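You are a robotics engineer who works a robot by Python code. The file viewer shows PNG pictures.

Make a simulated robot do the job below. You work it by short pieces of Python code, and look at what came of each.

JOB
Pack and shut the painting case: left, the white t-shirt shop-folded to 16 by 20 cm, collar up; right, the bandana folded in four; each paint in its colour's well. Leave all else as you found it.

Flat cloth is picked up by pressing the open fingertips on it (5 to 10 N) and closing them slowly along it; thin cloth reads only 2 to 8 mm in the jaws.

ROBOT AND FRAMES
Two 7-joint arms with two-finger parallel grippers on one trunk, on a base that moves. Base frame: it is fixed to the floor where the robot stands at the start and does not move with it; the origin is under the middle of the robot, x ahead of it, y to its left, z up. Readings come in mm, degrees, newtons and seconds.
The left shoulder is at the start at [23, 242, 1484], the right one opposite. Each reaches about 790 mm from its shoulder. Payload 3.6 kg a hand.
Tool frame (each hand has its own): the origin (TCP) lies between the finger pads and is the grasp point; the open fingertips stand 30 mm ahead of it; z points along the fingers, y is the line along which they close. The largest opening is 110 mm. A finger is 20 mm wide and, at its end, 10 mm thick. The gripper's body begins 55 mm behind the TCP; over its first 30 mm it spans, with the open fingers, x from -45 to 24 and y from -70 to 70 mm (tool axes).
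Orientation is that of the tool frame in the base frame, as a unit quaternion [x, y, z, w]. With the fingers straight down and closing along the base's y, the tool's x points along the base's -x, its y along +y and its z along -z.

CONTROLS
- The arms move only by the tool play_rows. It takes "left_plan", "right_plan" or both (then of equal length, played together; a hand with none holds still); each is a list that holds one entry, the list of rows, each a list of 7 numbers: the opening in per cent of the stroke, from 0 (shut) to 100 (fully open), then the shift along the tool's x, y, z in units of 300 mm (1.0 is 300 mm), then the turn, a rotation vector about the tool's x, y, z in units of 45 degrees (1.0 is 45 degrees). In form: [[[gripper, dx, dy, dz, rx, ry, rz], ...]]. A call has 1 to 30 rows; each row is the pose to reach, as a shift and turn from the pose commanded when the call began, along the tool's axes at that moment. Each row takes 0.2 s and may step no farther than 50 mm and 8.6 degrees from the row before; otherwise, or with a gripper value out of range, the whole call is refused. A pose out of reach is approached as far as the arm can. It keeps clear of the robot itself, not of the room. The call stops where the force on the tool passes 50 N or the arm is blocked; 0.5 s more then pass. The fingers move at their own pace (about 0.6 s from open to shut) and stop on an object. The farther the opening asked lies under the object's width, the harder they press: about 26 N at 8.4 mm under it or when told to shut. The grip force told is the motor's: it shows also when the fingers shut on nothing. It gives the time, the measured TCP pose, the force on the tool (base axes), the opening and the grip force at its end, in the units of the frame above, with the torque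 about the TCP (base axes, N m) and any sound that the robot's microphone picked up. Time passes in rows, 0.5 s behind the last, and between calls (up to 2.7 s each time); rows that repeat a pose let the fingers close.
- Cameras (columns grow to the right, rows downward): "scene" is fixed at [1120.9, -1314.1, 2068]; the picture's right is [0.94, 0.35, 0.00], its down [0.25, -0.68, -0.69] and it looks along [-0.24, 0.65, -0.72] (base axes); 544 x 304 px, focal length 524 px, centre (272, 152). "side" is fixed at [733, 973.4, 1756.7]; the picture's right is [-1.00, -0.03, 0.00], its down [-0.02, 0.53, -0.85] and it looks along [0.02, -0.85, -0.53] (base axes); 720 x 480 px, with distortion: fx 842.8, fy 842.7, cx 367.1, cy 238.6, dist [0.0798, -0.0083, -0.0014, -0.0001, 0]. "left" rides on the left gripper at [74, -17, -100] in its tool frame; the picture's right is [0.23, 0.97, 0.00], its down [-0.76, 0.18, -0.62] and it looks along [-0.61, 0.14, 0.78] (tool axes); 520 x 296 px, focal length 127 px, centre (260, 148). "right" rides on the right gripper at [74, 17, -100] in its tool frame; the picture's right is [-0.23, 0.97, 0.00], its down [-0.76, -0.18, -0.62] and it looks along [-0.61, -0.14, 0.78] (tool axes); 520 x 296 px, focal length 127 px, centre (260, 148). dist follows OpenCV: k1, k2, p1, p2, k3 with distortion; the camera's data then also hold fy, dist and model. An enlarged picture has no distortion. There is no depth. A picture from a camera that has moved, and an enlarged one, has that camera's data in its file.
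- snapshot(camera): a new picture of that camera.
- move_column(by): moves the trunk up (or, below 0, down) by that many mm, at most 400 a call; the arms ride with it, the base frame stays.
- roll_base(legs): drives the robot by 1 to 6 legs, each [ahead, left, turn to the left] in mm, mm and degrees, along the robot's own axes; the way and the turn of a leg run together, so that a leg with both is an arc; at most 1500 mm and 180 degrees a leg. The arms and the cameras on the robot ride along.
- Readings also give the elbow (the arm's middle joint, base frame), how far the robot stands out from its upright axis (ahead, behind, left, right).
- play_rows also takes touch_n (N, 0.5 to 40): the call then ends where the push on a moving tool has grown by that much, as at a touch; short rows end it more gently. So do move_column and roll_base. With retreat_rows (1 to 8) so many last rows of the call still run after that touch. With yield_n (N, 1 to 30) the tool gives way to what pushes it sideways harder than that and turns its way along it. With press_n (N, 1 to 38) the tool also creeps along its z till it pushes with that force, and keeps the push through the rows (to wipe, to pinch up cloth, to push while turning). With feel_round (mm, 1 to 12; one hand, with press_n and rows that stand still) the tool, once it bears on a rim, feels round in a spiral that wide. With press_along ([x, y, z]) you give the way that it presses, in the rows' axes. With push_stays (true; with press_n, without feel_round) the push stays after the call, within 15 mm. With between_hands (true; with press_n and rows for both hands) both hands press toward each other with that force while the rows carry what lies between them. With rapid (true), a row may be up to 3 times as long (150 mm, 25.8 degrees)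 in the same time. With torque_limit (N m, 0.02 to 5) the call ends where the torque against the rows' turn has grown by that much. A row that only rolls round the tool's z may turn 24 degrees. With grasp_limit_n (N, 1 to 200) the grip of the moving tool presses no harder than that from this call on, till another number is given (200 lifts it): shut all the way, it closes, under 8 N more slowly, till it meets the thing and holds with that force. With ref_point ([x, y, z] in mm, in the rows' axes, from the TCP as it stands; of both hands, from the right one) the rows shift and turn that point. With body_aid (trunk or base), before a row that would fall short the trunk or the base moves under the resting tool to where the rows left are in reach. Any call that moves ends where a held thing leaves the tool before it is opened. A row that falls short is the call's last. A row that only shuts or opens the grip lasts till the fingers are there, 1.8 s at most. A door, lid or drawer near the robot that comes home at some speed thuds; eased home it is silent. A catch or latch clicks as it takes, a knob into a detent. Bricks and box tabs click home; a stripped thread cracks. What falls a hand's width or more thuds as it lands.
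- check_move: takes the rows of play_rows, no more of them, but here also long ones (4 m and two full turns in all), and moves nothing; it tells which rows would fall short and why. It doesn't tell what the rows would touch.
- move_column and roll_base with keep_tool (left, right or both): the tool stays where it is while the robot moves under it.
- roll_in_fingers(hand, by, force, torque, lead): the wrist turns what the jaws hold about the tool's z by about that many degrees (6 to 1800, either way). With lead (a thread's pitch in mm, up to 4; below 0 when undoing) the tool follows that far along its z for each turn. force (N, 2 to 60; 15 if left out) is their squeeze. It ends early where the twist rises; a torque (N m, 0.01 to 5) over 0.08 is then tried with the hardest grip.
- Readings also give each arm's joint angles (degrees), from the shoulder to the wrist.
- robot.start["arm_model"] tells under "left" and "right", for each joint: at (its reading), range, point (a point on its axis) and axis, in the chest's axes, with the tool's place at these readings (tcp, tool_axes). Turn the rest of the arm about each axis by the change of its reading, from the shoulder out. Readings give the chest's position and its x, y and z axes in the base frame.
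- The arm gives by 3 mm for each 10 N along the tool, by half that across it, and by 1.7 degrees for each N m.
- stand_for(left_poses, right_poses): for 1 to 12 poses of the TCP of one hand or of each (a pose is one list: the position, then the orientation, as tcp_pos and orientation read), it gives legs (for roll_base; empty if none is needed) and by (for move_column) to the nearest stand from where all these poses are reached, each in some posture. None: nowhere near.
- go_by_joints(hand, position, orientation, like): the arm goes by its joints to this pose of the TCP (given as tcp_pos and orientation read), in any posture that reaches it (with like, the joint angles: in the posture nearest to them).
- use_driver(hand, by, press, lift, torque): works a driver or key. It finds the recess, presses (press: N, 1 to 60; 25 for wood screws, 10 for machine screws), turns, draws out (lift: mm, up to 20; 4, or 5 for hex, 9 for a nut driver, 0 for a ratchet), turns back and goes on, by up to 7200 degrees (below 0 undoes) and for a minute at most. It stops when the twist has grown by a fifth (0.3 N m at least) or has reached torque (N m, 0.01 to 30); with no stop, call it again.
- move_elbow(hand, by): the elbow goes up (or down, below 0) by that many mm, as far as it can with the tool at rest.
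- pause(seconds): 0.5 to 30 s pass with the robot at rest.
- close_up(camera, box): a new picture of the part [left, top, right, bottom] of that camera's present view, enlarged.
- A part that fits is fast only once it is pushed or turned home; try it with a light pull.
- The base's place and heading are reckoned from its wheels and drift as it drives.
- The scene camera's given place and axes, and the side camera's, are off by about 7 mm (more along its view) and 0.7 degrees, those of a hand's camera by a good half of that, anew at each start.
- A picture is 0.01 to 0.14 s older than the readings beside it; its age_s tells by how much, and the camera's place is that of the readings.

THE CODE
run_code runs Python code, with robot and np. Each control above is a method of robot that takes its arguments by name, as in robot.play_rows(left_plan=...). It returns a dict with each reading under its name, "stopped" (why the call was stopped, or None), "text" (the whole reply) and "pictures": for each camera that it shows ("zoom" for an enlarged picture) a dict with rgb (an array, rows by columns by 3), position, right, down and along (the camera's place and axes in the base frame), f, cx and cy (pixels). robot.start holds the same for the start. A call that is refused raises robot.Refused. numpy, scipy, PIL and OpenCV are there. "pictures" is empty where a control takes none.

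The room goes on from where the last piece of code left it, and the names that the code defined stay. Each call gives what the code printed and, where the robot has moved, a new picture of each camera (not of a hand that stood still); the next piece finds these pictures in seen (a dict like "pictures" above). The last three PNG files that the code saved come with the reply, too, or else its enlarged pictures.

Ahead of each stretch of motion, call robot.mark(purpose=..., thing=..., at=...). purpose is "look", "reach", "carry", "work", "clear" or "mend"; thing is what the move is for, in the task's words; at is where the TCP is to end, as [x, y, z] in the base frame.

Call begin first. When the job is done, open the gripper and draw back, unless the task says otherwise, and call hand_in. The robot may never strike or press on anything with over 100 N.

Request:
begin()

```text
The code runs in /workdir/runs/start0.
time: 0.0
left_tcp_pos: [404.1, 81.3, 1044.2]
left_orientation: [0.003, 1.0, 0.0, 0.002]
left_contact_force: [0.0, 0.0, 0.0]
left_torque: [0.0, 0.0, 0.0]
left_gripper_width: 110.0
left_finger_force: 0.1
left_joint angles: [17.5, -6.8, -22.1, 84.9, 46.8, -129.3, 69.3]
left_elbow: [139.0, 194.0, 1197.0]
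right_tcp_pos: [271.3, -628.6, 1060.6]
right_orientation: [0.001, 1.0, 0.0, 0.003]
right_contact_force: [0.0, 0.0, 0.0]
right_torque: [0.0, 0.0, 0.0]
right_gripper_width: 110.0
right_finger_force: 0.0
right_joint angles: [9.9, 82.2, -46.4, 73.9, 109.2, -61.2, 3.4]
right_elbow: [53.1, -548.0, 1425.1]
trunk travel left (down, up): [-597.0, 166.0]
robot x, y, heading: [2.8, 1.3, 0.2]
stands out: [460.0, 270.0, 300.0, 700.0]
chest position: [2.9, -0.4, 1484.1]
chest axes: [[1.0, 0.0, -0.0076], [0.0, 1.0, 0.0003], [0.0076, -0.0003, 1.0]]
at 0 s; pictures: scene, right, left, side
```

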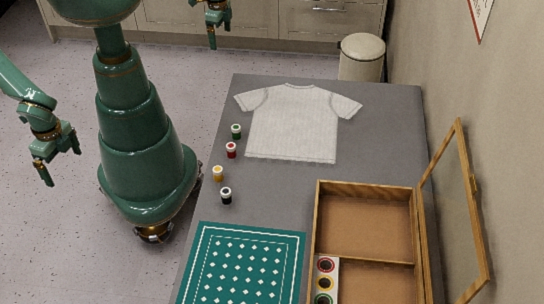

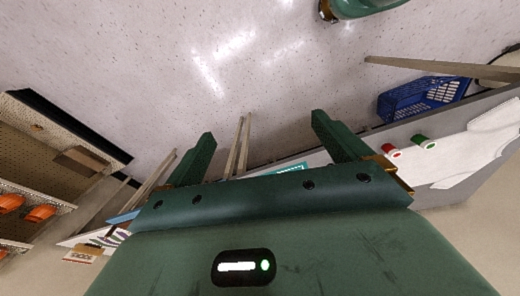

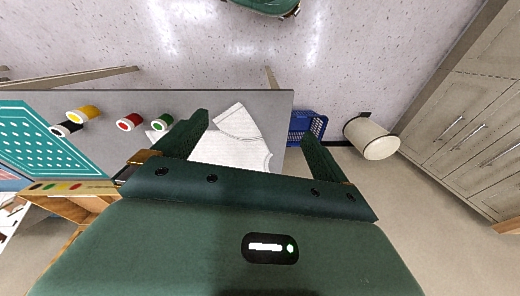

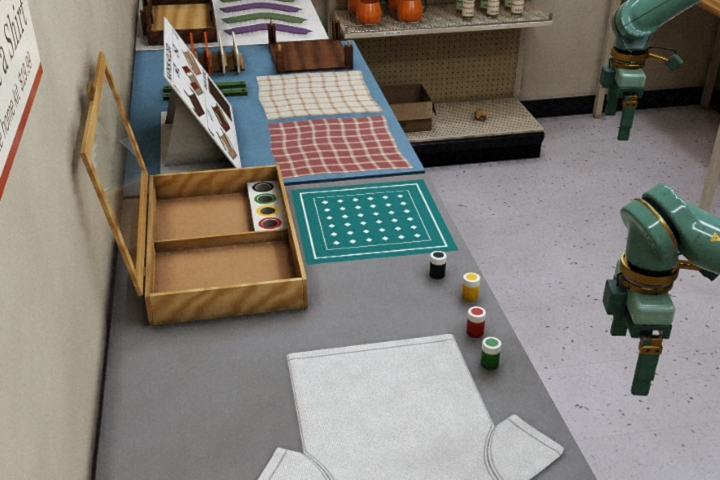

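```python
import json
print(robot.start.keys())
for k,v in robot.start['pictures'].items():
    print(k,{kk:(vv if kk!='rgb' else vv.shape) for kk,vv in v.items()})
print(robot.start['arm_model'])
print(robot.start['text'])
from PIL import Image
for k,v in robot.start['pictures'].items():
    Image.fromarray(v['rgb']).save(f'start_{k}.png')
r=robot.close_up(camera='scene',box=[280,100,544,304])
r=robot.close_up(camera='side',box=[60,30,330,340])
r=robot.close_up(camera='scene',box=[200,60,400,220])
```

```text
dict_keys(['stopped', 'text', 'time', 'left_tcp_pos', 'left_orientation', 'left_contact_force', 'left_torque', 'left_gripper_width', 'left_finger_force', 'left_joint angles', 'left_elbow', 'right_tcp_pos', 'right_orientation', 'right_contact_force', 'right_torque', 'right_gripper_width', 'right_finger_force', 'right_joint angles', 'right_elbow', 'trunk travel left (down, up)', 'robot x, y, heading', 'stands out', 'chest position', 'chest axes', 'pictures', 'arm_model'])
scene {'position': array([ 1120.9, -1314.1,  2068. ]), 'right': array([0.9376, 0.3477, 0.    ]), 'down': array([ 0.252 , -0.6796, -0.6889]), 'along': array([-0.2395,  0.6459, -0.7248]), 'f': 524.1, 'cx': 272.0, 'cy': 152.0, 'age_s': 0.113, 'rgb': (304, 544, 3)}
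right {'position': array([ 197.8, -610.8, 1159.8]), 'right': array([0.229 , 0.9734, 0.0012]), 'down': array([ 0.7581, -0.1791,  0.6271]), 'along': array([ 0.6107, -0.1426, -0.779 ]), 'f': 127.1, 'cx': 260.0, 'cy': 148.0, 'age_s': 0.096, 'rgb': (296, 520, 3)}
left {'position': array([ 330.2,   64.6, 1144.7]), 'right': array([-0.2209,  0.9753, -0.0024]), 'down': array([0.7601, 0.1736, 0.6262]), 'along': array([ 0.6112,  0.1366, -0.7797]), 'f': 127.1, 'cx': 260.0, 'cy': 148.0, 'age_s': 0.116, 'rgb': (296, 520, 3)}
side {'position': array([ 733. ,  973.4, 1756.7]), 'right': array([-0.9996, -0.0291,  0.    ]), 'down': array([-0.0154,  0.5274, -0.8495]), 'along': array([ 0.0247, -0.8491, -0.5277]), 'f': 842.8, 'cx': 367.1, 'cy': 238.6, 'fy': 842.7, 'dist': array([ 0.0798, -0.0083, -0.0014, -0.0001,  0.    ]), 'model': 'radial', 'age_s': 0.092, 'rgb': (480, 720, 3)}
{'left': {'at': [17.48, -6.76, -22.08, 84.91, 46.83, -129.27, 69.31], 'range': [[-66.0, 170.0], [-23.0, 147.0], [-147.0, 147.0], [2.0, 144.0], [-164.0, 164.0], [-164.0, 164.0], [-172.0, 172.0]], 'point': [[19.6, 174.1, 0.2], [19.6, 242.1, 0.2], [47.5, 231.1, -88.5], [138.1, 194.4, -285.9], [226.9, 156.7, -292.6], [401.9, 81.8, -246.4], [402.5, 81.8, -301.4]], 'axis': [[0.0, -1.0, 0.0003], [0.9538, 0.0001, 0.3006], [-0.2985, 0.118, 0.9471], [-0.3914, -0.9202, -0.0087], [-0.8935, 0.3823, -0.2356], [-0.8178, -0.3006, 0.4908], [-0.012, 0.0012, 0.9999]], 'slides': [False, False, False, False, False, False, False], 'tcp': [404.1, 81.6, -436.4], 'tool_axes': [[-0.9999, 0.0058, -0.012], [0.0059, 1.0, -0.0011], [0.012, -0.0012, -0.9999]]}, 'right': {'at': [9.92, 82.18, -46.37, 73.91, 109.16, -61.23, 3.41], 'range': [[-66.0, 170.0], [-23.0, 147.0], [-147.0, 147.0], [2.0, 144.0], [-164.0, 164.0], [-164.0, 164.0], [-172.0, 172.0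]], 'point': [[19.6, -173.3, 0.3], [19.6, -241.3, 0.3], [21.8, -334.1, -12.2], [50.4, -547.6, -58.6], [116.3, -592.7, -113.0], [268.7, -628.0, -230.7], [269.4, -628.0, -285.7]], 'axis': [[0.0, -1.0, 0.0003], [-0.985, 0.0, -0.1726], [0.0235, -0.9907, -0.1338], [0.5949, -0.0937, 0.7983], [0.7785, -0.1801, -0.6013], [0.0566, -0.8644, -0.4996], [0.0126, 0.0001, -0.9999]], 'slides': [False, False, False, False, False, False, False], 'tcp': [271.1, -628.0, -420.7], 'tool_axes': [[-0.9999, 0.0014, -0.0126], [0.0014, 1.0, 0.0001], [0.0126, 0.0001, -0.9999]]}}
time: 0.0
left_tcp_pos: [404.1, 81.3, 1044.2]
left_orientation: [0.003, 1.0, 0.0, 0.002]
left_contact_force: [0.0, 0.0, 0.0]
left_torque: [0.0, 0.0, 0.0]
left_gripper_width: 110.0
left_finger_force: 0.1
left_joint angles: [17.5, -6.8, -22.1, 84.9, 46.8, -129.3, 69.3]
left_elbow: [139.0, 194.0, 1197.0]
right_tcp_pos: [271.3, -628.6, 1060.6]
right_orientation: [0.001, 1.0, 0.0, 0.003]
right_contact_force: [0.0, 0.0, 0.0]
right_torque: [0.0, 0.0, 0.0]
right_gripper_width: 110.0
right_finger_force: 0.0
right_joint angles: [9.9, 82.2, -46.4, 73.9, 109.2, -61.2, 3.4]
right_elbow: [53.1, -548.0, 1425.1]
trunk travel left (down, up): [-597.0, 166.0]
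robot x, y, heading: [2.8, 1.3, 0.2]
stands out: [460.0, 270.0, 300.0, 700.0]
chest position: [2.9, -0.4, 1484.1]
chest axes: [[1.0, 0.0, -0.0076], [0.0, 1.0, 0.0003], [0.0076, -0.0003, 1.0]]
at 0 s; pictures: start_right.png, start_left.png, start_side.png
```

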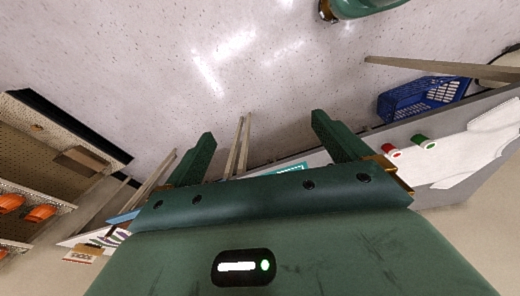

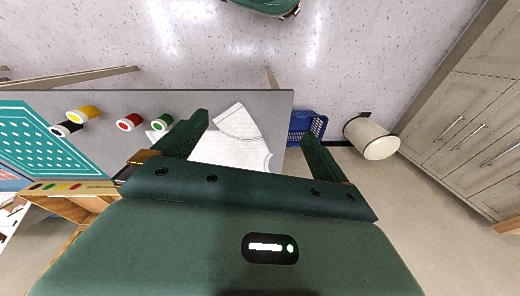

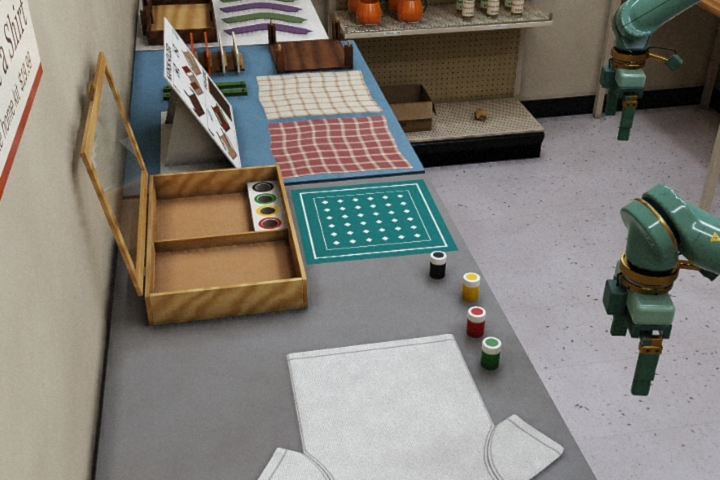

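```python
Z={}
def cu(cam,box,name=None):
    r=robot.close_up(camera=cam,box=box)
    p=r['pictures']['zoom']
    if name: Z[name]=p
    return p
p=cu('scene',[280,100,544,304],'sc_case')
print({k:(v if k!='rgb' else v.shape) for k,v in p.items()})
p=cu('side',[60,30,330,340],'si_case')
print({k:(v if k!='rgb' else v.shape) for k,v in p.items()})
p=cu('scene',[200,60,400,220],'sc_shirt')
print({k:(v if k!='rgb' else v.shape) for k,v in p.items()})
```

```text
{'position': array([ 1120.9, -1314.1,  2068. ]), 'right': array([0.9376, 0.3477, 0.    ]), 'down': array([ 0.252 , -0.6796, -0.6889]), 'along': array([-0.2395,  0.6459, -0.7248]), 'f': 781.0, 'cx': 138.7, 'cy': 77.5, 'age_s': 0.113, 'rgb': (304, 544, 3)}
{'position': array([ 733. ,  973.4, 1756.7]), 'right': array([-0.9996, -0.0291,  0.    ]), 'down': array([-0.0154,  0.5274, -0.8495]), 'along': array([ 0.0247, -0.8491, -0.5277]), 'f': 1316.2, 'cx': 568.6, 'cy': 323.7, 'age_s': 0.092, 'rgb': (482, 720, 3)}
{'position': array([ 1120.9, -1314.1,  2068. ]), 'right': array([0.9376, 0.3477, 0.    ]), 'down': array([ 0.252 , -0.6796, -0.6889]), 'along': array([-0.2395,  0.6459, -0.7248]), 'f': 995.7, 'cx': 218.8, 'cy': 174.8, 'age_s': 0.113, 'rgb': (304, 544, 3)}
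at 0 s; pictures: 005_zoom.png, 006_zoom.png, 007_zoom.png
```

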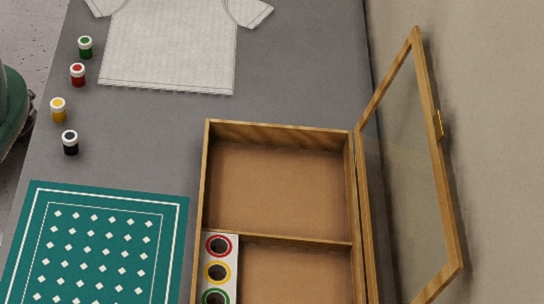

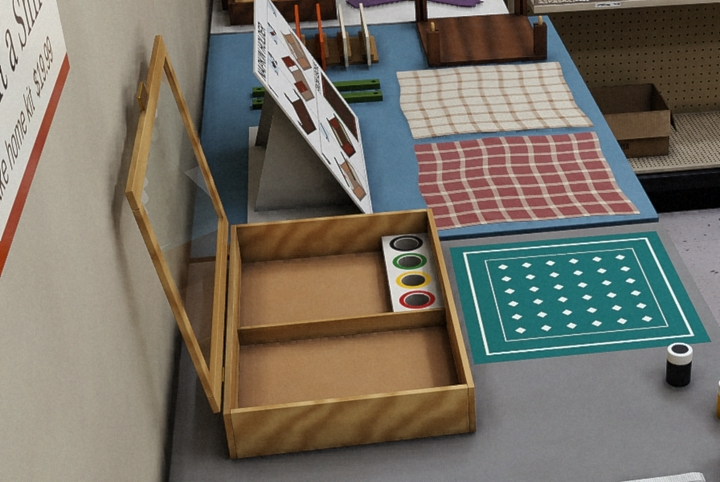

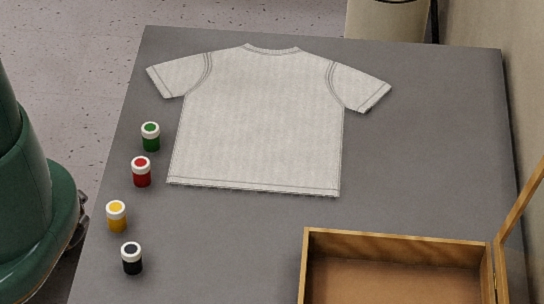

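```python
p=cu('scene',[255,72,345,122],'sc_collar')
p=cu('side',[235,170,325,250],'si_wells')
p=cu('left',[140,85,300,185],'l_shirt')
```

```text
at 0 s; pictures: 008_zoom.png, 009_zoom.png, 010_zoom.png
```

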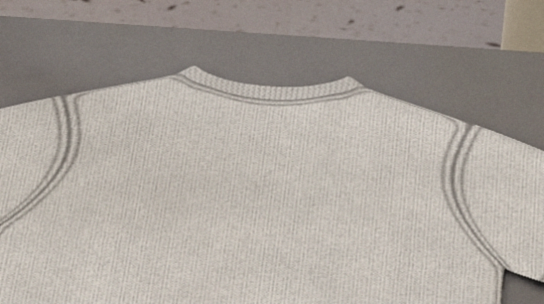

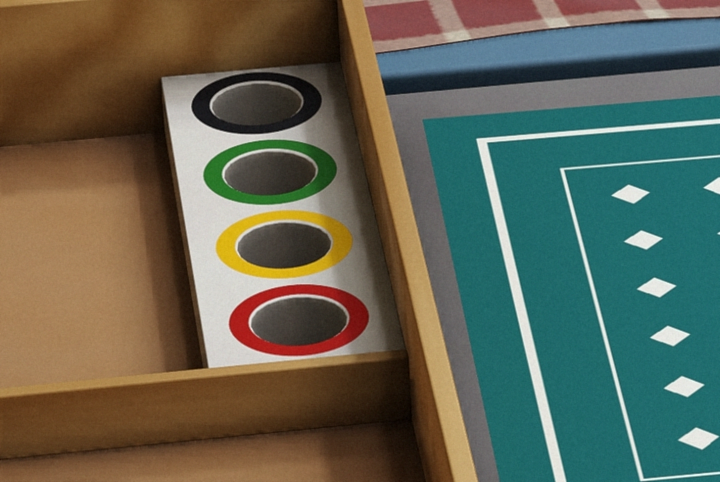

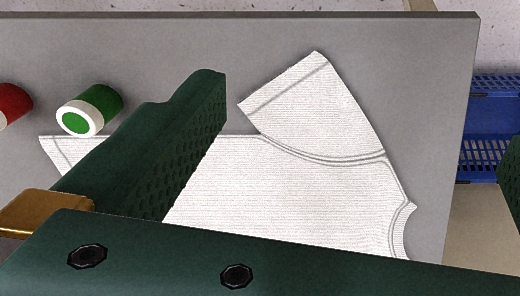

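```python
import cv2
def ray(p,u,v):
    if 'dist' in p and p.get('dist') is not None:
        K=np.array([[p['f'],0,p['cx']],[0,p.get('fy',p['f']),p['cy']],[0,0,1]])
        x,y=cv2.undistortPoints(np.array([[[u,v]]],float),K,np.array(p['dist']))[0,0]
    else:
        x=(u-p['cx'])/p['f'];y=(v-p['cy'])/p['f']
    d=np.array(p['along'])+x*np.array(p['right'])+y*np.array(p['down'])
    return np.array(p['position'],float),d/np.linalg.norm(d)
def onz(p,u,v,z):
    o,d=ray(p,u,v);return o+d*(z-o[2])/d[2]
def proj(p,X):
    X=np.atleast_2d(np.array(X,float))-p['position']
    x=X@p['right']/(X@p['along']);y=X@p['down']/(X@p['along'])
    if 'dist' in p and p.get('dist') is not None:
        k1,k2,p1,p2,k3=p['dist'];r2=x*x+y*y;s=1+k1*r2+k2*r2*r2+k3*r2**3
        x,y=x*s+2*p1*x*y+p2*(r2+2*x*x),y*s+p1*(r2+2*y*y)+2*p2*x*y
    return np.stack([p['cx']+p['f']*x,p['cy']+p.get('fy',p['f'])*y],-1)
def tri(*obs):
    A=np.zeros((3,3));b=np.zeros(3);R=[]
    for p,u,v in obs:
        o,d=ray(p,u,v);M=np.eye(3)-np.outer(d,d);A+=M;b+=M@o;R.append((o,M))
    X=np.linalg.solve(A,b)
    return X.round(1),[round(float(np.linalg.norm(M@(X-o))),1) for o,M in R]
S0=robot.start['pictures']
sc,si=S0['scene'],S0['side']
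print('hem near',tri((Z['sc_shirt'],166,183),(si,452,334),(Z['l_shirt'],39,137)))
print('hem near',tri((Z['sc_shirt'],166,183),(si,452,334)))
print('hem far',tri((Z['sc_shirt'],339,196),(si,287,354)))
print('sleeve near low',tri((Z['sc_shirt'],163,98),(si,514,414),(Z['l_shirt'],237,104)))
print('sleeve near high',tri((Z['sc_shirt'],146,68),(si,563,450),(Z['l_shirt'],316,51)))
print('band corner near-left',tri((Z['sc_case'],30,181),(Z['si_case'],710,341)))
print('band corner far-left',tri((Z['sc_case'],189,197),(Z['si_case'],477,364)))
print('case top near-left',tri((Z['sc_case'],206,119),(Z['si_case'],474,387)))
print('case top far-left',tri((Z['sc_case'],353,131),(Z['si_case'],226,411)))
print('lid top left',tri((Z['sc_case'],415,26),(Z['si_case'],131,195)))
print('lid top right',tri((Z['sc_case'],462,266),(Z['si_case'],160,37)))
print('red well',tri((Z['sc_case'],219,246),(Z['si_wells'],299,319)))
print('yel well',tri((Z['sc_case'],217,272),(Z['si_wells'],284,244)))
for n,a,b in [('green',(150,127),(491,343)),('red',(141,162),(476,312)),('yel',(116,206),(471,277)),('black',(131,248),(438,256))]:
    print(n,tri((Z['sc_shirt'],*a),(si,*b)))
```

```text
hem near (array([ 617.1, -238.8,  801.8]), [6.6, 2.9, 4.1])
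hem near (array([ 618.8, -236.4,  802.7]), [4.5, 4.5])
hem far (array([ 910.4, -167. ,  807.7]), [4.4, 4.4])
sleeve near low (array([529.6, -35.3, 801.9]), [4.2, 2.7, 1.9])
sleeve near high (array([462.8,  35.9, 798.5]), [5.1, 1.7, 3.9])
band corner near-left (array([ 591.5, -524.8,  799.4]), [5.8, 5.8])
band corner far-left (array([ 900.6, -455.3,  803.6]), [6.3, 6.3])
case top near-left (array([ 887.3, -307.6,  869.5]), [4.9, 4.9])
case top far-left (array([1168.4, -243.8,  875.8]), [6.8, 6.8])
lid top left (array([1219.1, -226.7, 1158.6]), [3.1, 3.1])
lid top right (array([1326.5, -682.6, 1164.4]), [6.8, 6.8])
red well (array([ 990.2, -561.4,  837.7]), [5.8, 5.8])
yel well (array([1001.9, -613.2,  838.2]), [5.5, 5.5])
green (array([ 558.6, -158.1,  846.9]), [3.5, 3.5])
red (array([ 577.7, -243.8,  847.6]), [4.2, 4.2])
yel (array([ 579.1, -351.8,  848.9]), [5.0, 5.0])
black (array([ 638.2, -424.5,  848.3]), [4.7, 4.7])
at 0 s; pictures: none, as the robot has not moved
```

```python
def rectify(p,x0,x1,y0,y1,z,s=1.0,ang=0,org=(0,0)):
    # picture up = +u (x-like), picture left = +v (y-like)
    H=int((x1-x0)*s);W=int((y1-y0)*s)
    U=x1-(np.arange(H)+.5)/s;V=y1-(np.arange(W)+.5)/s
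    UU,VV=np.meshgrid(U,V,indexing='ij');c,sn=np.cos(np.radians(ang)),np.sin(np.radians(ang))
    X=np.stack([org[0]+c*UU-sn*VV,org[1]+sn*UU+c*VV,np.full_like(UU,z)],-1).reshape(-1,3)
    uv=proj(p,X).reshape(H,W,2).astype(np.float32)
    bad=((X-p['position'])@p['along']<=0).reshape(H,W);uv[bad]=-100
    return cv2.remap(p['rgb'],uv[...,0]-.5,uv[...,1]-.5,cv2.INTER_CUBIC)
def grid(im,x0,x1,y0,y1,s,step=100):
    im=im.copy()
    for x in range(int(np.ceil(x0/step))*step,int(x1)+1,step):
        r=int((x1-x)*s);ov=im.copy();cv2.line(ov,(0,r),(im.shape[1],r),(255,0,255),1);im=cv2.addWeighted(ov,.35,im,.65,0);cv2.putText(im,str(x),(2,r-2),0,.4,(255,255,0),1)
    for y in range(int(np.ceil(y0/step))*step,int(y1)+1,step):
        c=int((y1-y)*s);ov=im.copy();cv2.line(ov,(c,0),(c,im.shape[0]),(255,0,255),1);im=cv2.addWeighted(ov,.35,im,.65,0);cv2.putText(im,str(y),(c+2,12),0,.4,(255,255,0),1)
    return im
for n,p in (('scene',sc),('side',si),('left',S0['left'])):
    Image.fromarray(grid(rectify(p,300,1400,-1000,400,802,.8),300,1400,-1000,400,.8)).save(f'top_{n}.png')
```

```text
at 0 s; pictures: top_scene.png, top_side.png, top_left.png
```

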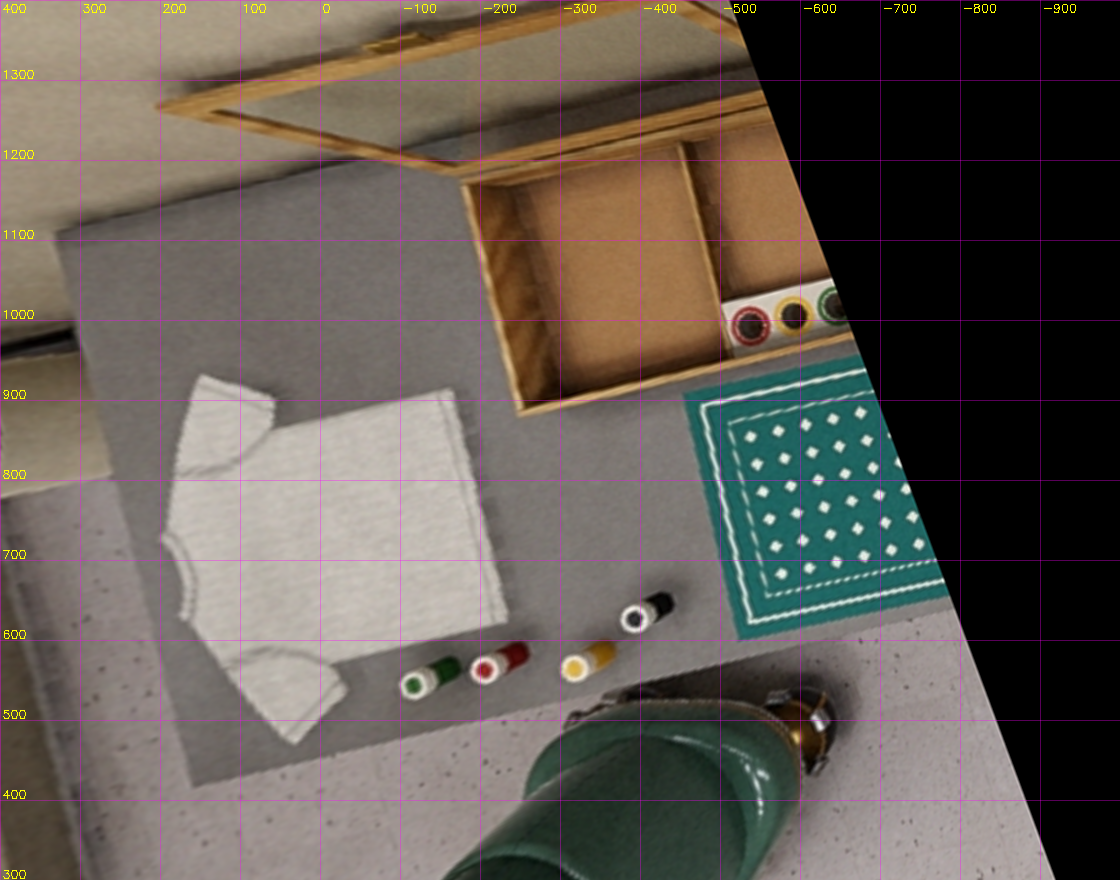

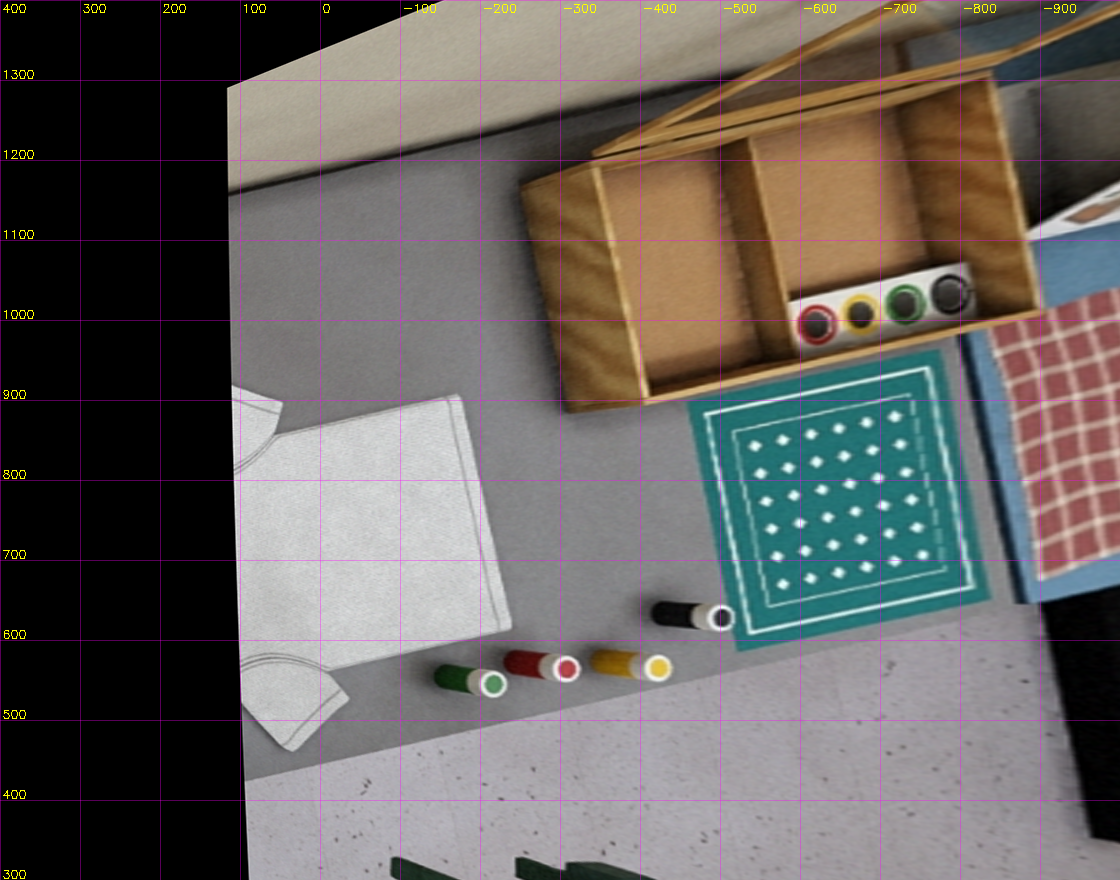

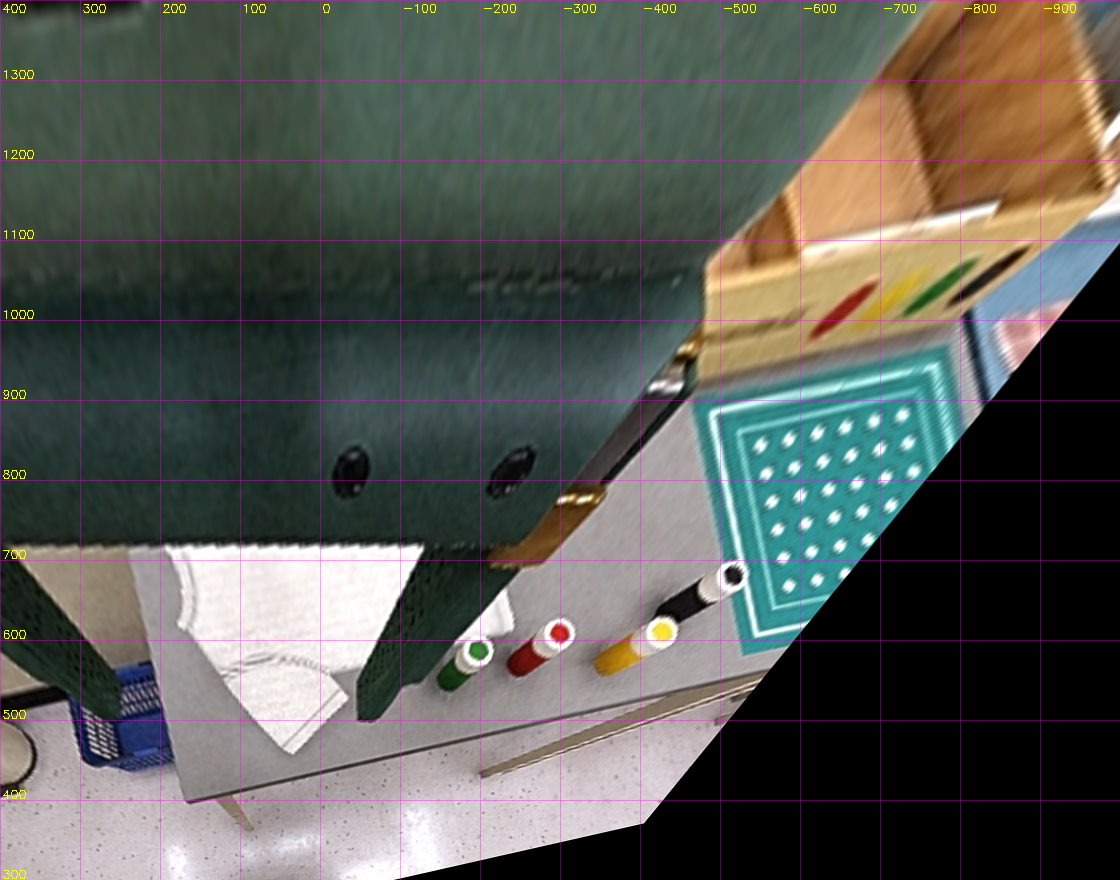

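```python
import time
t=time.time()
p=cu('side',[570,170,720,410],'si_lgrip')
p=cu('side',[60,40,160,170],'si_lidtab')
p=cu('scene',[0,60,130,200],'sc_rgrip')
print(time.time()-t)
```

```text
1.0765514373779297
at 0 s; pictures: 011_zoom.png, 012_zoom.png, 013_zoom.png
```

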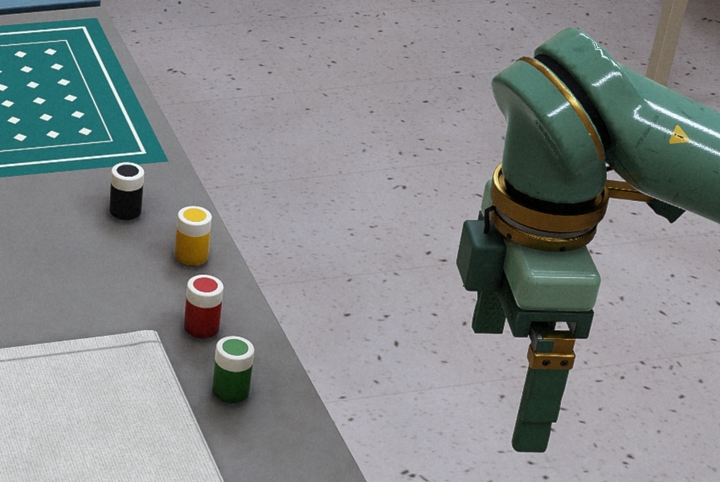

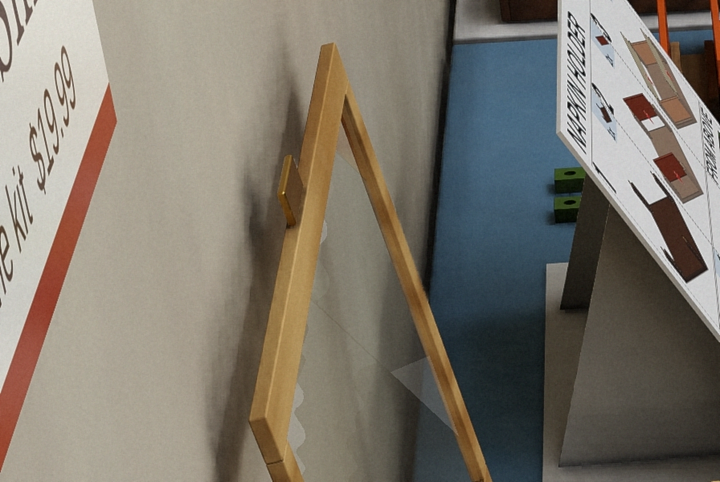

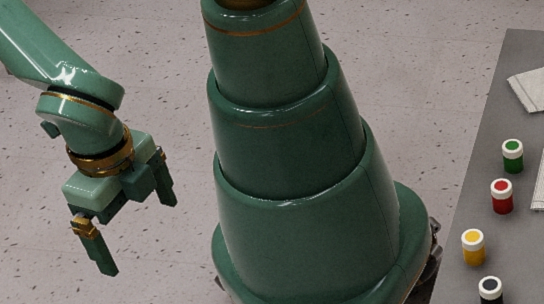

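```python
ANG=13.3
def Rz(a):
    c,s=np.cos(np.radians(a)),np.sin(np.radians(a));return np.array([[c,-s,0],[s,c,0],[0,0,1]])
def T2B(P): return np.array(P,float)@Rz(ANG).T
def B2T(P): return np.array(P,float)@Rz(ANG)
CORR={}  # camera corrections: name -> (dR, dpos)
def fix(cam,p):
    if cam not in CORR: return p
    dR,dp=CORR[cam];q=dict(p)
    for k in('right','down','along'): q[k]=dR@p[k]
    q['position']=p['position']+dp
    return q
def tiles(cam,u0,u1,v0,v1,z,zoom=3):
    base=S0[cam];H,W=base['rgb'].shape[:2]
    uv=proj(fix(cam,base),T2B([[u,v,z] for u in(u0,u1) for v in(v0,v1)]))
    a=np.clip(uv.min(0)-4,0,[W,H]);b=np.clip(uv.max(0)+4,0,[W,H])
    tw,th=W/zoom,H/zoom
    nx=max(1,int(np.ceil((b[0]-a[0])/(tw*.92))));ny=max(1,int(np.ceil((b[1]-a[1])/(th*.92))))
    out=[]
    for i in range(nx):
        for j in range(ny):
            cx=a[0]+(b[0]-a[0])*(i+.5)/nx;cy=a[1]+(b[1]-a[1])*(j+.5)/ny
            cx=np.clip(cx,tw/2,W-tw/2);cy=np.clip(cy,th/2,H-th/2)
            out.append(cu(cam,[int(round(cx-tw/2)),int(round(cy-th/2)),int(round(cx+tw/2)),int(round(cy+th/2))]))
    return out
def mosaic(cam,tl,u0,u1,v0,v1,z,s):
    H=int((u1-u0)*s);W=int((v1-v0)*s)
    U=u1-(np.arange(H)+.5)/s;V=v1-(np.arange(W)+.5)/s
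    UU,VV=np.meshgrid(U,V,indexing='ij');X=T2B(np.stack([UU,VV,np.full_like(UU,z)],-1).reshape(-1,3))
    acc=np.zeros((H,W,3));ws=np.zeros((H,W))
    for p in tl:
        p=fix(cam,p);uv=proj(p,X).reshape(H,W,2).astype(np.float32);h,w=p['rgb'].shape[:2]
        wt=np.clip(np.minimum(np.minimum(uv[...,0],w-uv[...,0]),np.minimum(uv[...,1],h-uv[...,1]))-1,0,30)
        wt[((X-p['position'])@p['along']<=0).reshape(H,W)]=0
        acc+=cv2.remap(p['rgb'],uv[...,0]-.5,uv[...,1]-.5,cv2.INTER_CUBIC)*wt[...,None];ws+=wt
    return (acc/np.maximum(ws,1e-6)[...,None]).clip(0,255).astype(np.uint8)
def top(cam,u0,u1,v0,v1,z=802,s=2,zoom=3,step=50,name=None,tl=None):
    tl=tl or tiles(cam,u0,u1,v0,v1,z,zoom)
    im=mosaic(cam,tl,u0,u1,v0,v1,z,s)
    Image.fromarray(grid(im,u0,u1,v0,v1,s,step)).save(name or f'top_{cam}.png')
    return im,tl
im_sc,TL_sc=top('scene',400,1200,-1000,120,802,1.2,zoom=4,step=100)
im_si,TL_si=top('side',400,1200,-1000,120,802,1.2,zoom=3,step=100)
print(len(TL_sc),len(TL_si))
```

```text
12 9
at 0 s; pictures: top_scene.png, top_side.png
```

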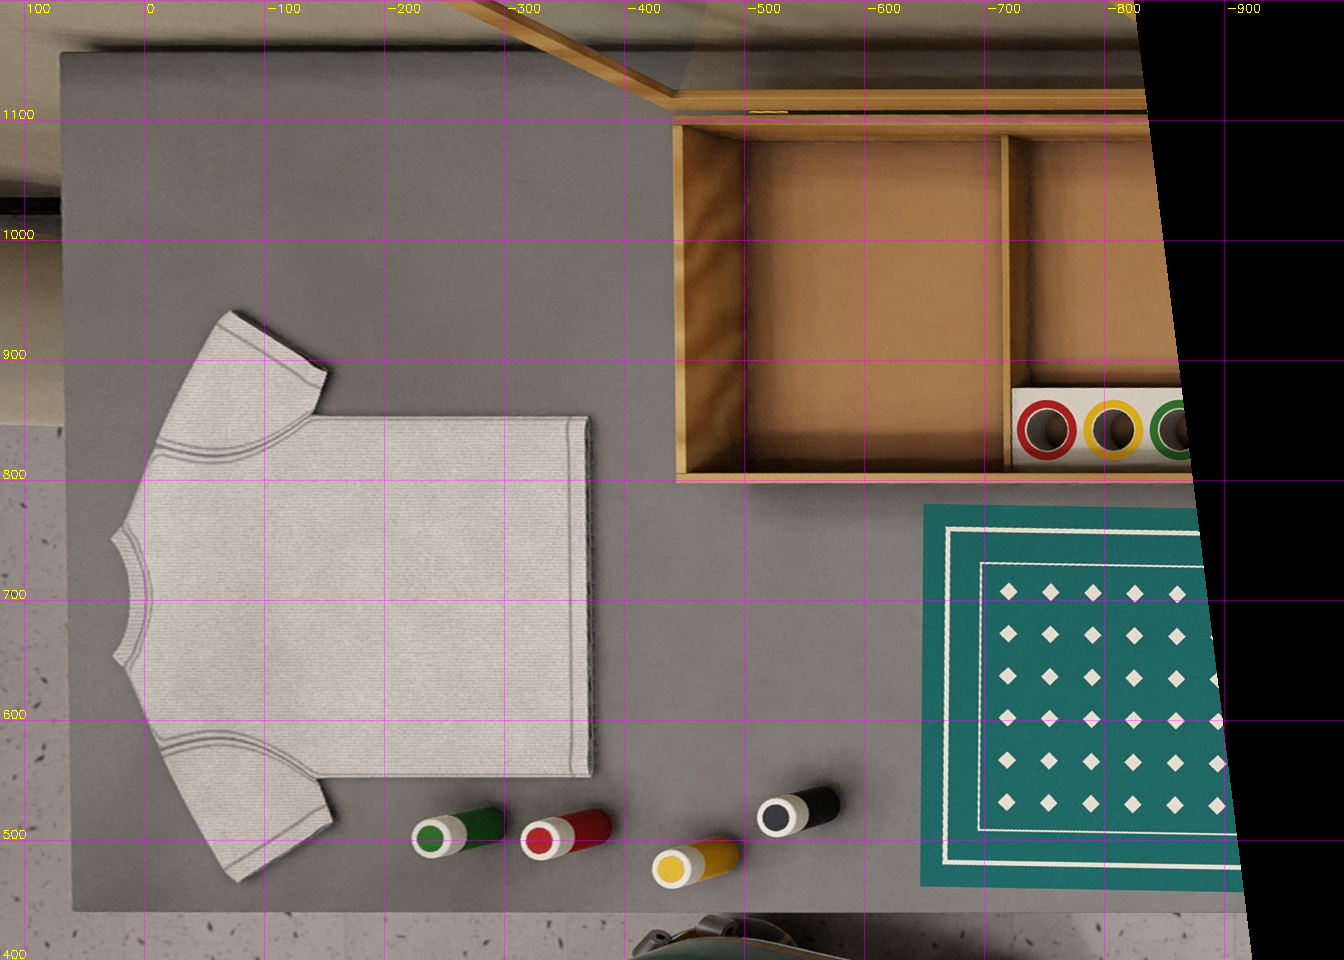

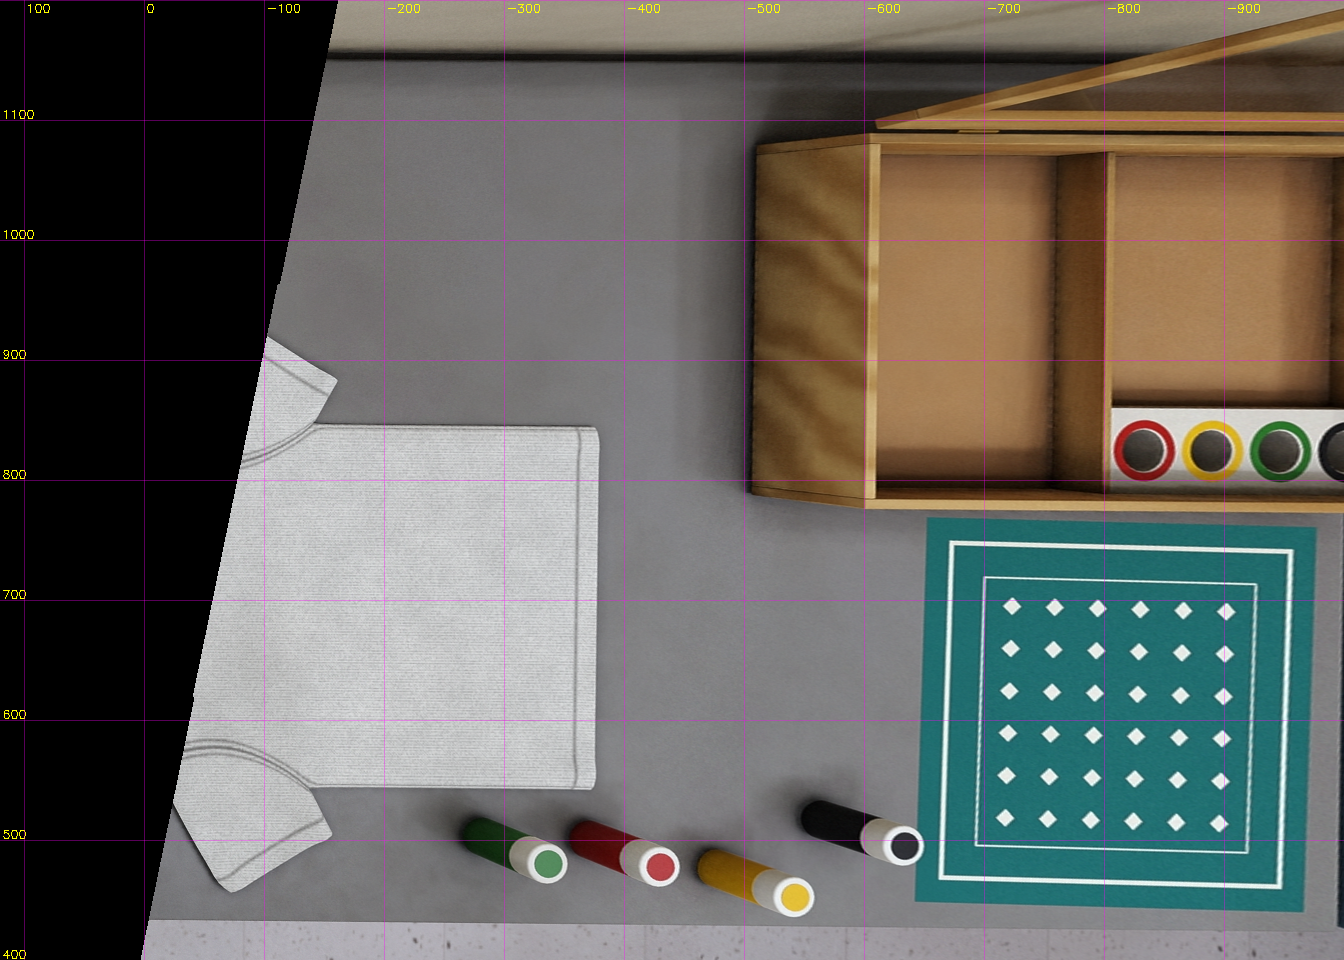

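```python
p=cu('scene',[240,135,330,185],'sc_hem')
p=cu('scene',[300,85,390,135],'sc_sleeve')
p=cu('side',[420,320,540,400],'si_hem')
```

```text
at 0 s; pictures: 035_zoom.png, 036_zoom.png, 037_zoom.png
```

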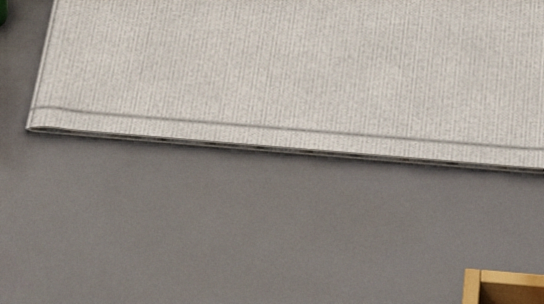

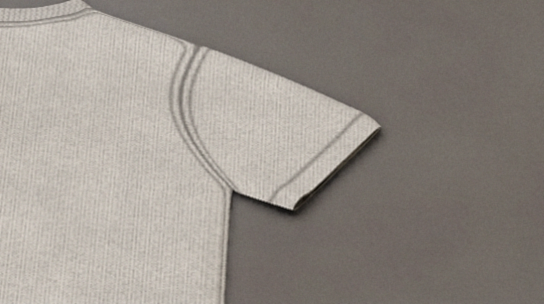

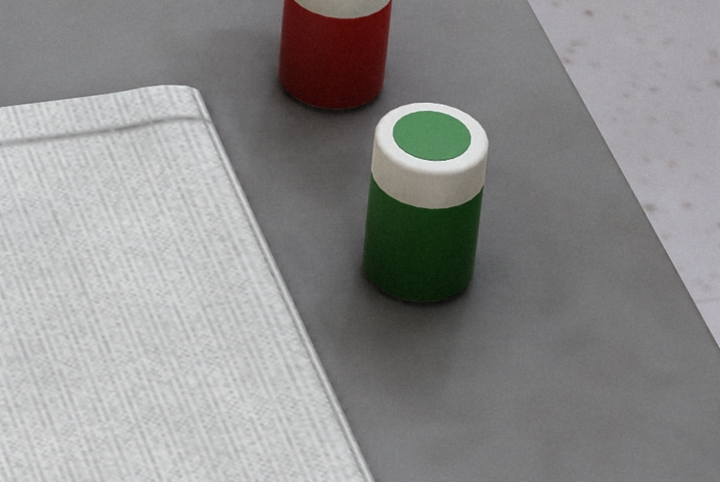

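```python
p=cu('scene',[0,0,300,260],'sc_robot')
p=cu('left',[0,0,520,140],'l_floor')
p=cu('right',[200,0,520,200],'r_floor')
from scipy.spatial.transform import Rotation as Rot
def frame(yaw=0,tilt=0,roll=0):
    # table-frame tool orientation. yaw 0: fingers close along v, camera toward robot; tilt>0: fingers point away from the robot(+u at yaw 0)
    R0=np.array([[-1,0,0],[0,1,0],[0,0,-1.]])
    return Rz(ANG+yaw)@Rot.from_euler('y',-tilt,degrees=True).as_matrix()@Rot.from_euler('x',roll,degrees=True).as_matrix()@R0
def pose7(P,R): return list(map(float,T2B(P)))+list(map(float,Rot.from_matrix(R).as_quat()))
print(frame(0,30).round(2))
for nm,L,Rr in [('near',[pose7([500,-80,832],frame()),pose7([690,-80,850],frame())],[pose7([560,-350,832],frame()),pose7([690,-350,850],frame())]),
   ('far',[pose7([910,-80,832],frame()),pose7([640,-80,850],frame())],[pose7([840,-350,832],frame()),pose7([690,-350,850],frame())])]:
    r=robot.stand_for(left_poses=L,right_poses=Rr);print(nm,r['text'])
```

```text
[[-0.84 -0.23  0.49]
 [-0.2   0.97  0.12]
 [-0.5   0.   -0.87]]
near legs: [[150.0, 0.0, 0.0]]
by: -500.0
far legs: [[375.0, -150.0, 0.0], [0.0, 0.0, 15.0]]
by: -300.0
at 0 s; pictures: scene, side, 038_zoom.png, 039_zoom.png, 040_zoom.png
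```

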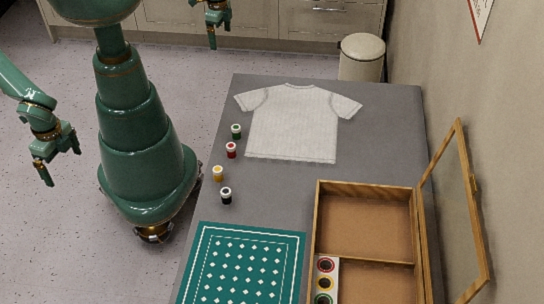

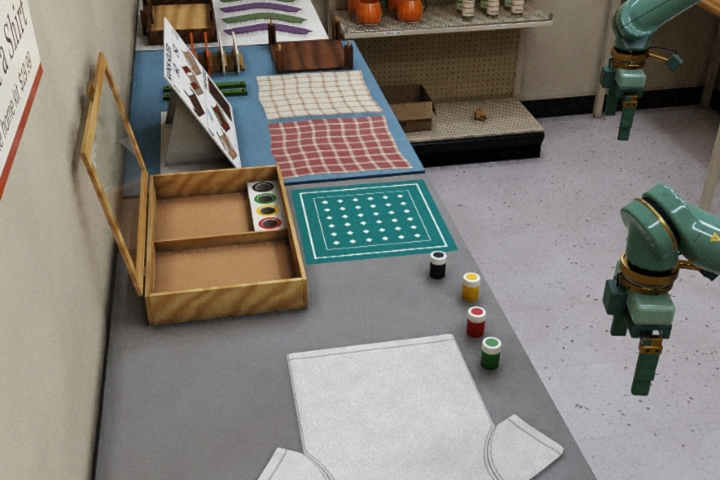

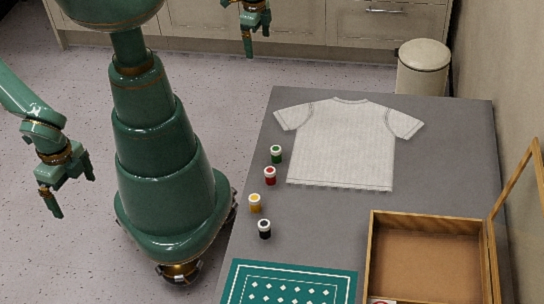

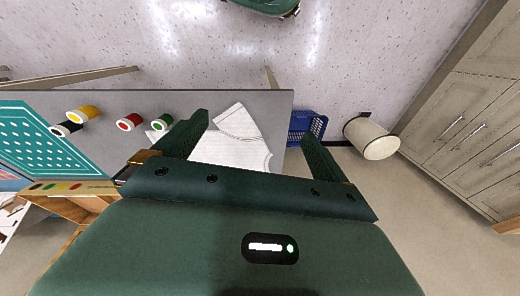

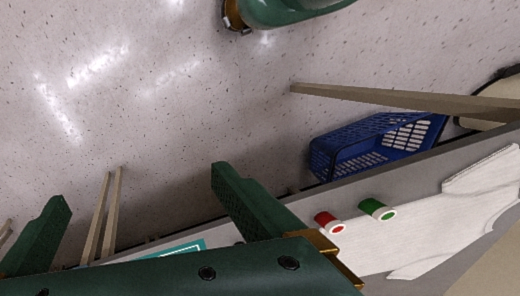

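```python
p=cu('scene',[70,20,230,140],'sc_col1');p2=cu('scene',[70,110,230,250],'sc_col2')
def overlay(p,curves,name,k=2):
    im=cv2.resize(p['rgb'],None,fx=k,fy=k,interpolation=cv2.INTER_CUBIC)
    for c,col in curves:
        uv=proj(p,c)*k
        if len(uv)==1: cv2.drawMarker(im,tuple(int(round(x)) for x in uv[0]-.5),col,cv2.MARKER_CROSS,9,1)
        else: cv2.polylines(im,[((uv-.5)*16).astype(np.int32)],False,col,1,cv2.LINE_AA,4)
    Image.fromarray(im).save(name);return im
def circ(c,r,n=48):
    a=np.linspace(0,2*np.pi,n);return np.array(c)+np.stack([r*np.cos(a),r*np.sin(a),0*a],-1)
cv=[(circ([3,1,z],100),(255,0,0) if z==800 else (255,255,0)) for z in (400,600,800,1000,1200)]+[(np.array([[3,1,0],[3,1,1500]]),(0,255,255))]+[(circ([3,1,50],300),(255,0,255))]
overlay(p,cv,'a.png');overlay(p2,cv,'b.png')
for n,(q,u,v) in dict(legL_left=(S0['left'],277,89),legR_left=(S0['left'],137,68),legL_right=(S0['right'],366,59),legR_right=(S0['right'],249,114),legR2_right=(S0['right'],241,117),basket=(S0['right'],378,97),basket2=(S0['left'],326,115)).items():
    print(n,B2T(onz(q,u,v,0)).round())
print(B2T(onz(S0['left'],268,67,0)).round())
```

```text
legL_left [620. 125.   0.]
legR_left [ 460. -962.    0.]
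legL_right [477.  38.   0.]
legR_right [ 464. -963.    0.]
legR2_right [  456. -1048.     0.]
basket [837. 139.   0.]
basket2 [856. 609.   0.]
[462.  44.   0.]
at 0 s; pictures: a.png, b.png
```

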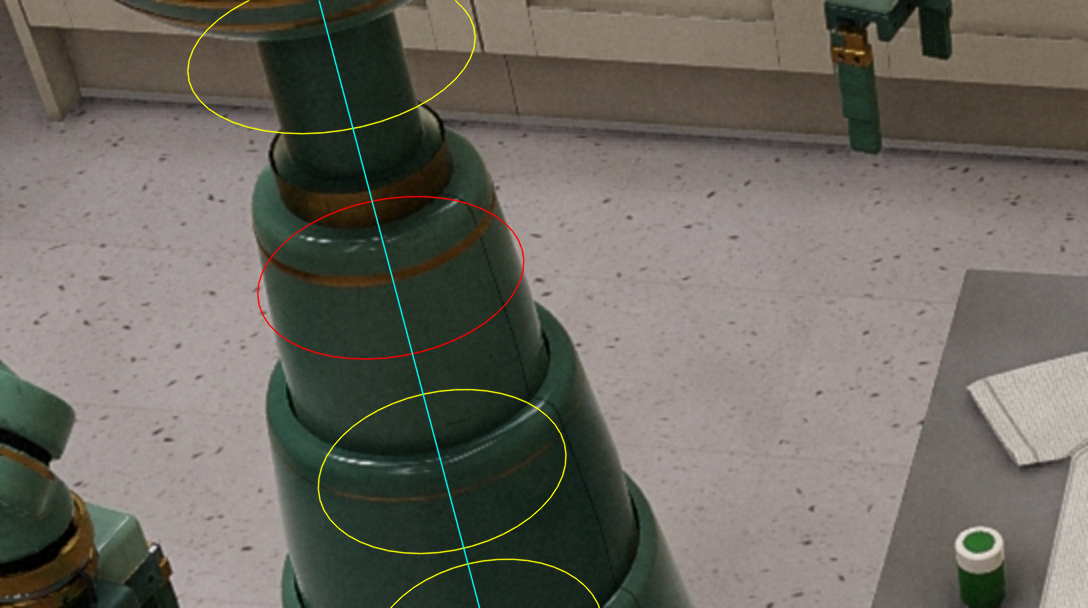

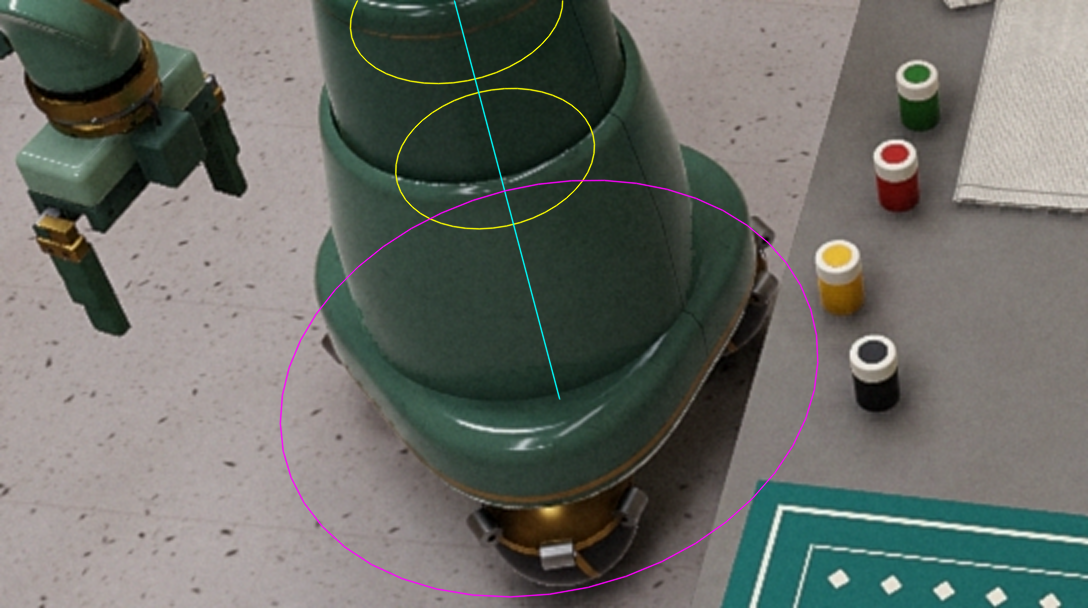

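```python
AM=robot.start['arm_model']
def rotm(a,t):
    a=np.array(a)/np.linalg.norm(a);K=np.array([[0,-a[2],a[1]],[a[2],0,-a[0]],[-a[1],a[0],0]])
    return np.eye(3)+np.sin(t)*K+(1-np.cos(t))*K@K
def fk(h,q,pts=False):
    m=AM[h];R=np.eye(3);t=np.zeros(3);P=[];A=[]
    for i in range(7):
        p=np.array(m['point'][i]);P.append(R@p+t);A.append(R@np.array(m['axis'][i]))
        Ri=rotm(m['axis'][i],np.radians(q[i]-m['at'][i]));t=t+R@(p-Ri@p);R=R@Ri
    tcp=R@np.array(m['tcp'])+t;Rt=R@np.array(m['tool_axes']).T
    return (tcp,Rt,np.array(P),np.array(A)) if pts else (tcp,Rt)
for h in('left','right'):
    tcp,Rt,P,A=fk(h,[0,0,0,0,0,0,0],True);print(h,tcp.round(),Rt.round(2),P.round(),A.round(2),sep='\n')
Image.fromarray(grid(rectify(p2,-400,400,-400,400,100,1.2),-400,400,-400,400,1.2)).save('a.png')
Image.fromarray(grid(rectify(S0['right'],-400,700,-400,400,50,1),-400,700,-400,400,1)).save('b.png')
Image.fromarray(grid(rectify(S0['left'],-400,700,-400,400,50,1),-400,700,-400,400,1)).save('c.png')
```

```text
left
[  20.  242. -790.]
[[-1.  0.  0.]
 [-0.  1. -0.]
 [-0. -0. -1.]]
[[  20.  174.    0.]
 [  20.  242.    0.]
 [  20.  242.  -93.]
 [  49.  242. -312.]
 [  20.  242. -404.]
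 [  20.  242. -600.]
 [  20.  242. -655.]]
[[ 0.   -1.    0.  ]
 [ 1.    0.    0.  ]
 [-0.    0.    1.  ]
 [-0.   -1.    0.  ]
 [-0.    0.    1.  ]
 [-0.   -0.87  0.5 ]
 [-0.    0.    1.  ]]
right
[  20. -242. -790.]
[[-1.  0.  0.]
 [ 0.  1. -0.]
 [-0. -0. -1.]]
[[  20. -173.    0.]
 [  20. -241.    0.]
 [  20. -241.  -93.]
 [  49. -241. -312.]
 [  20. -241. -404.]
 [  20. -241. -600.]
 [  20. -241. -655.]]
[[ 0.   -1.    0.  ]
 [-1.    0.   -0.  ]
 [ 0.   -0.   -1.  ]
 [-0.   -1.    0.  ]
 [ 0.   -0.   -1.  ]
 [ 0.   -0.87 -0.5 ]
 [ 0.   -0.   -1.  ]]
at 0 s; pictures: a.png, b.png, c.png
```

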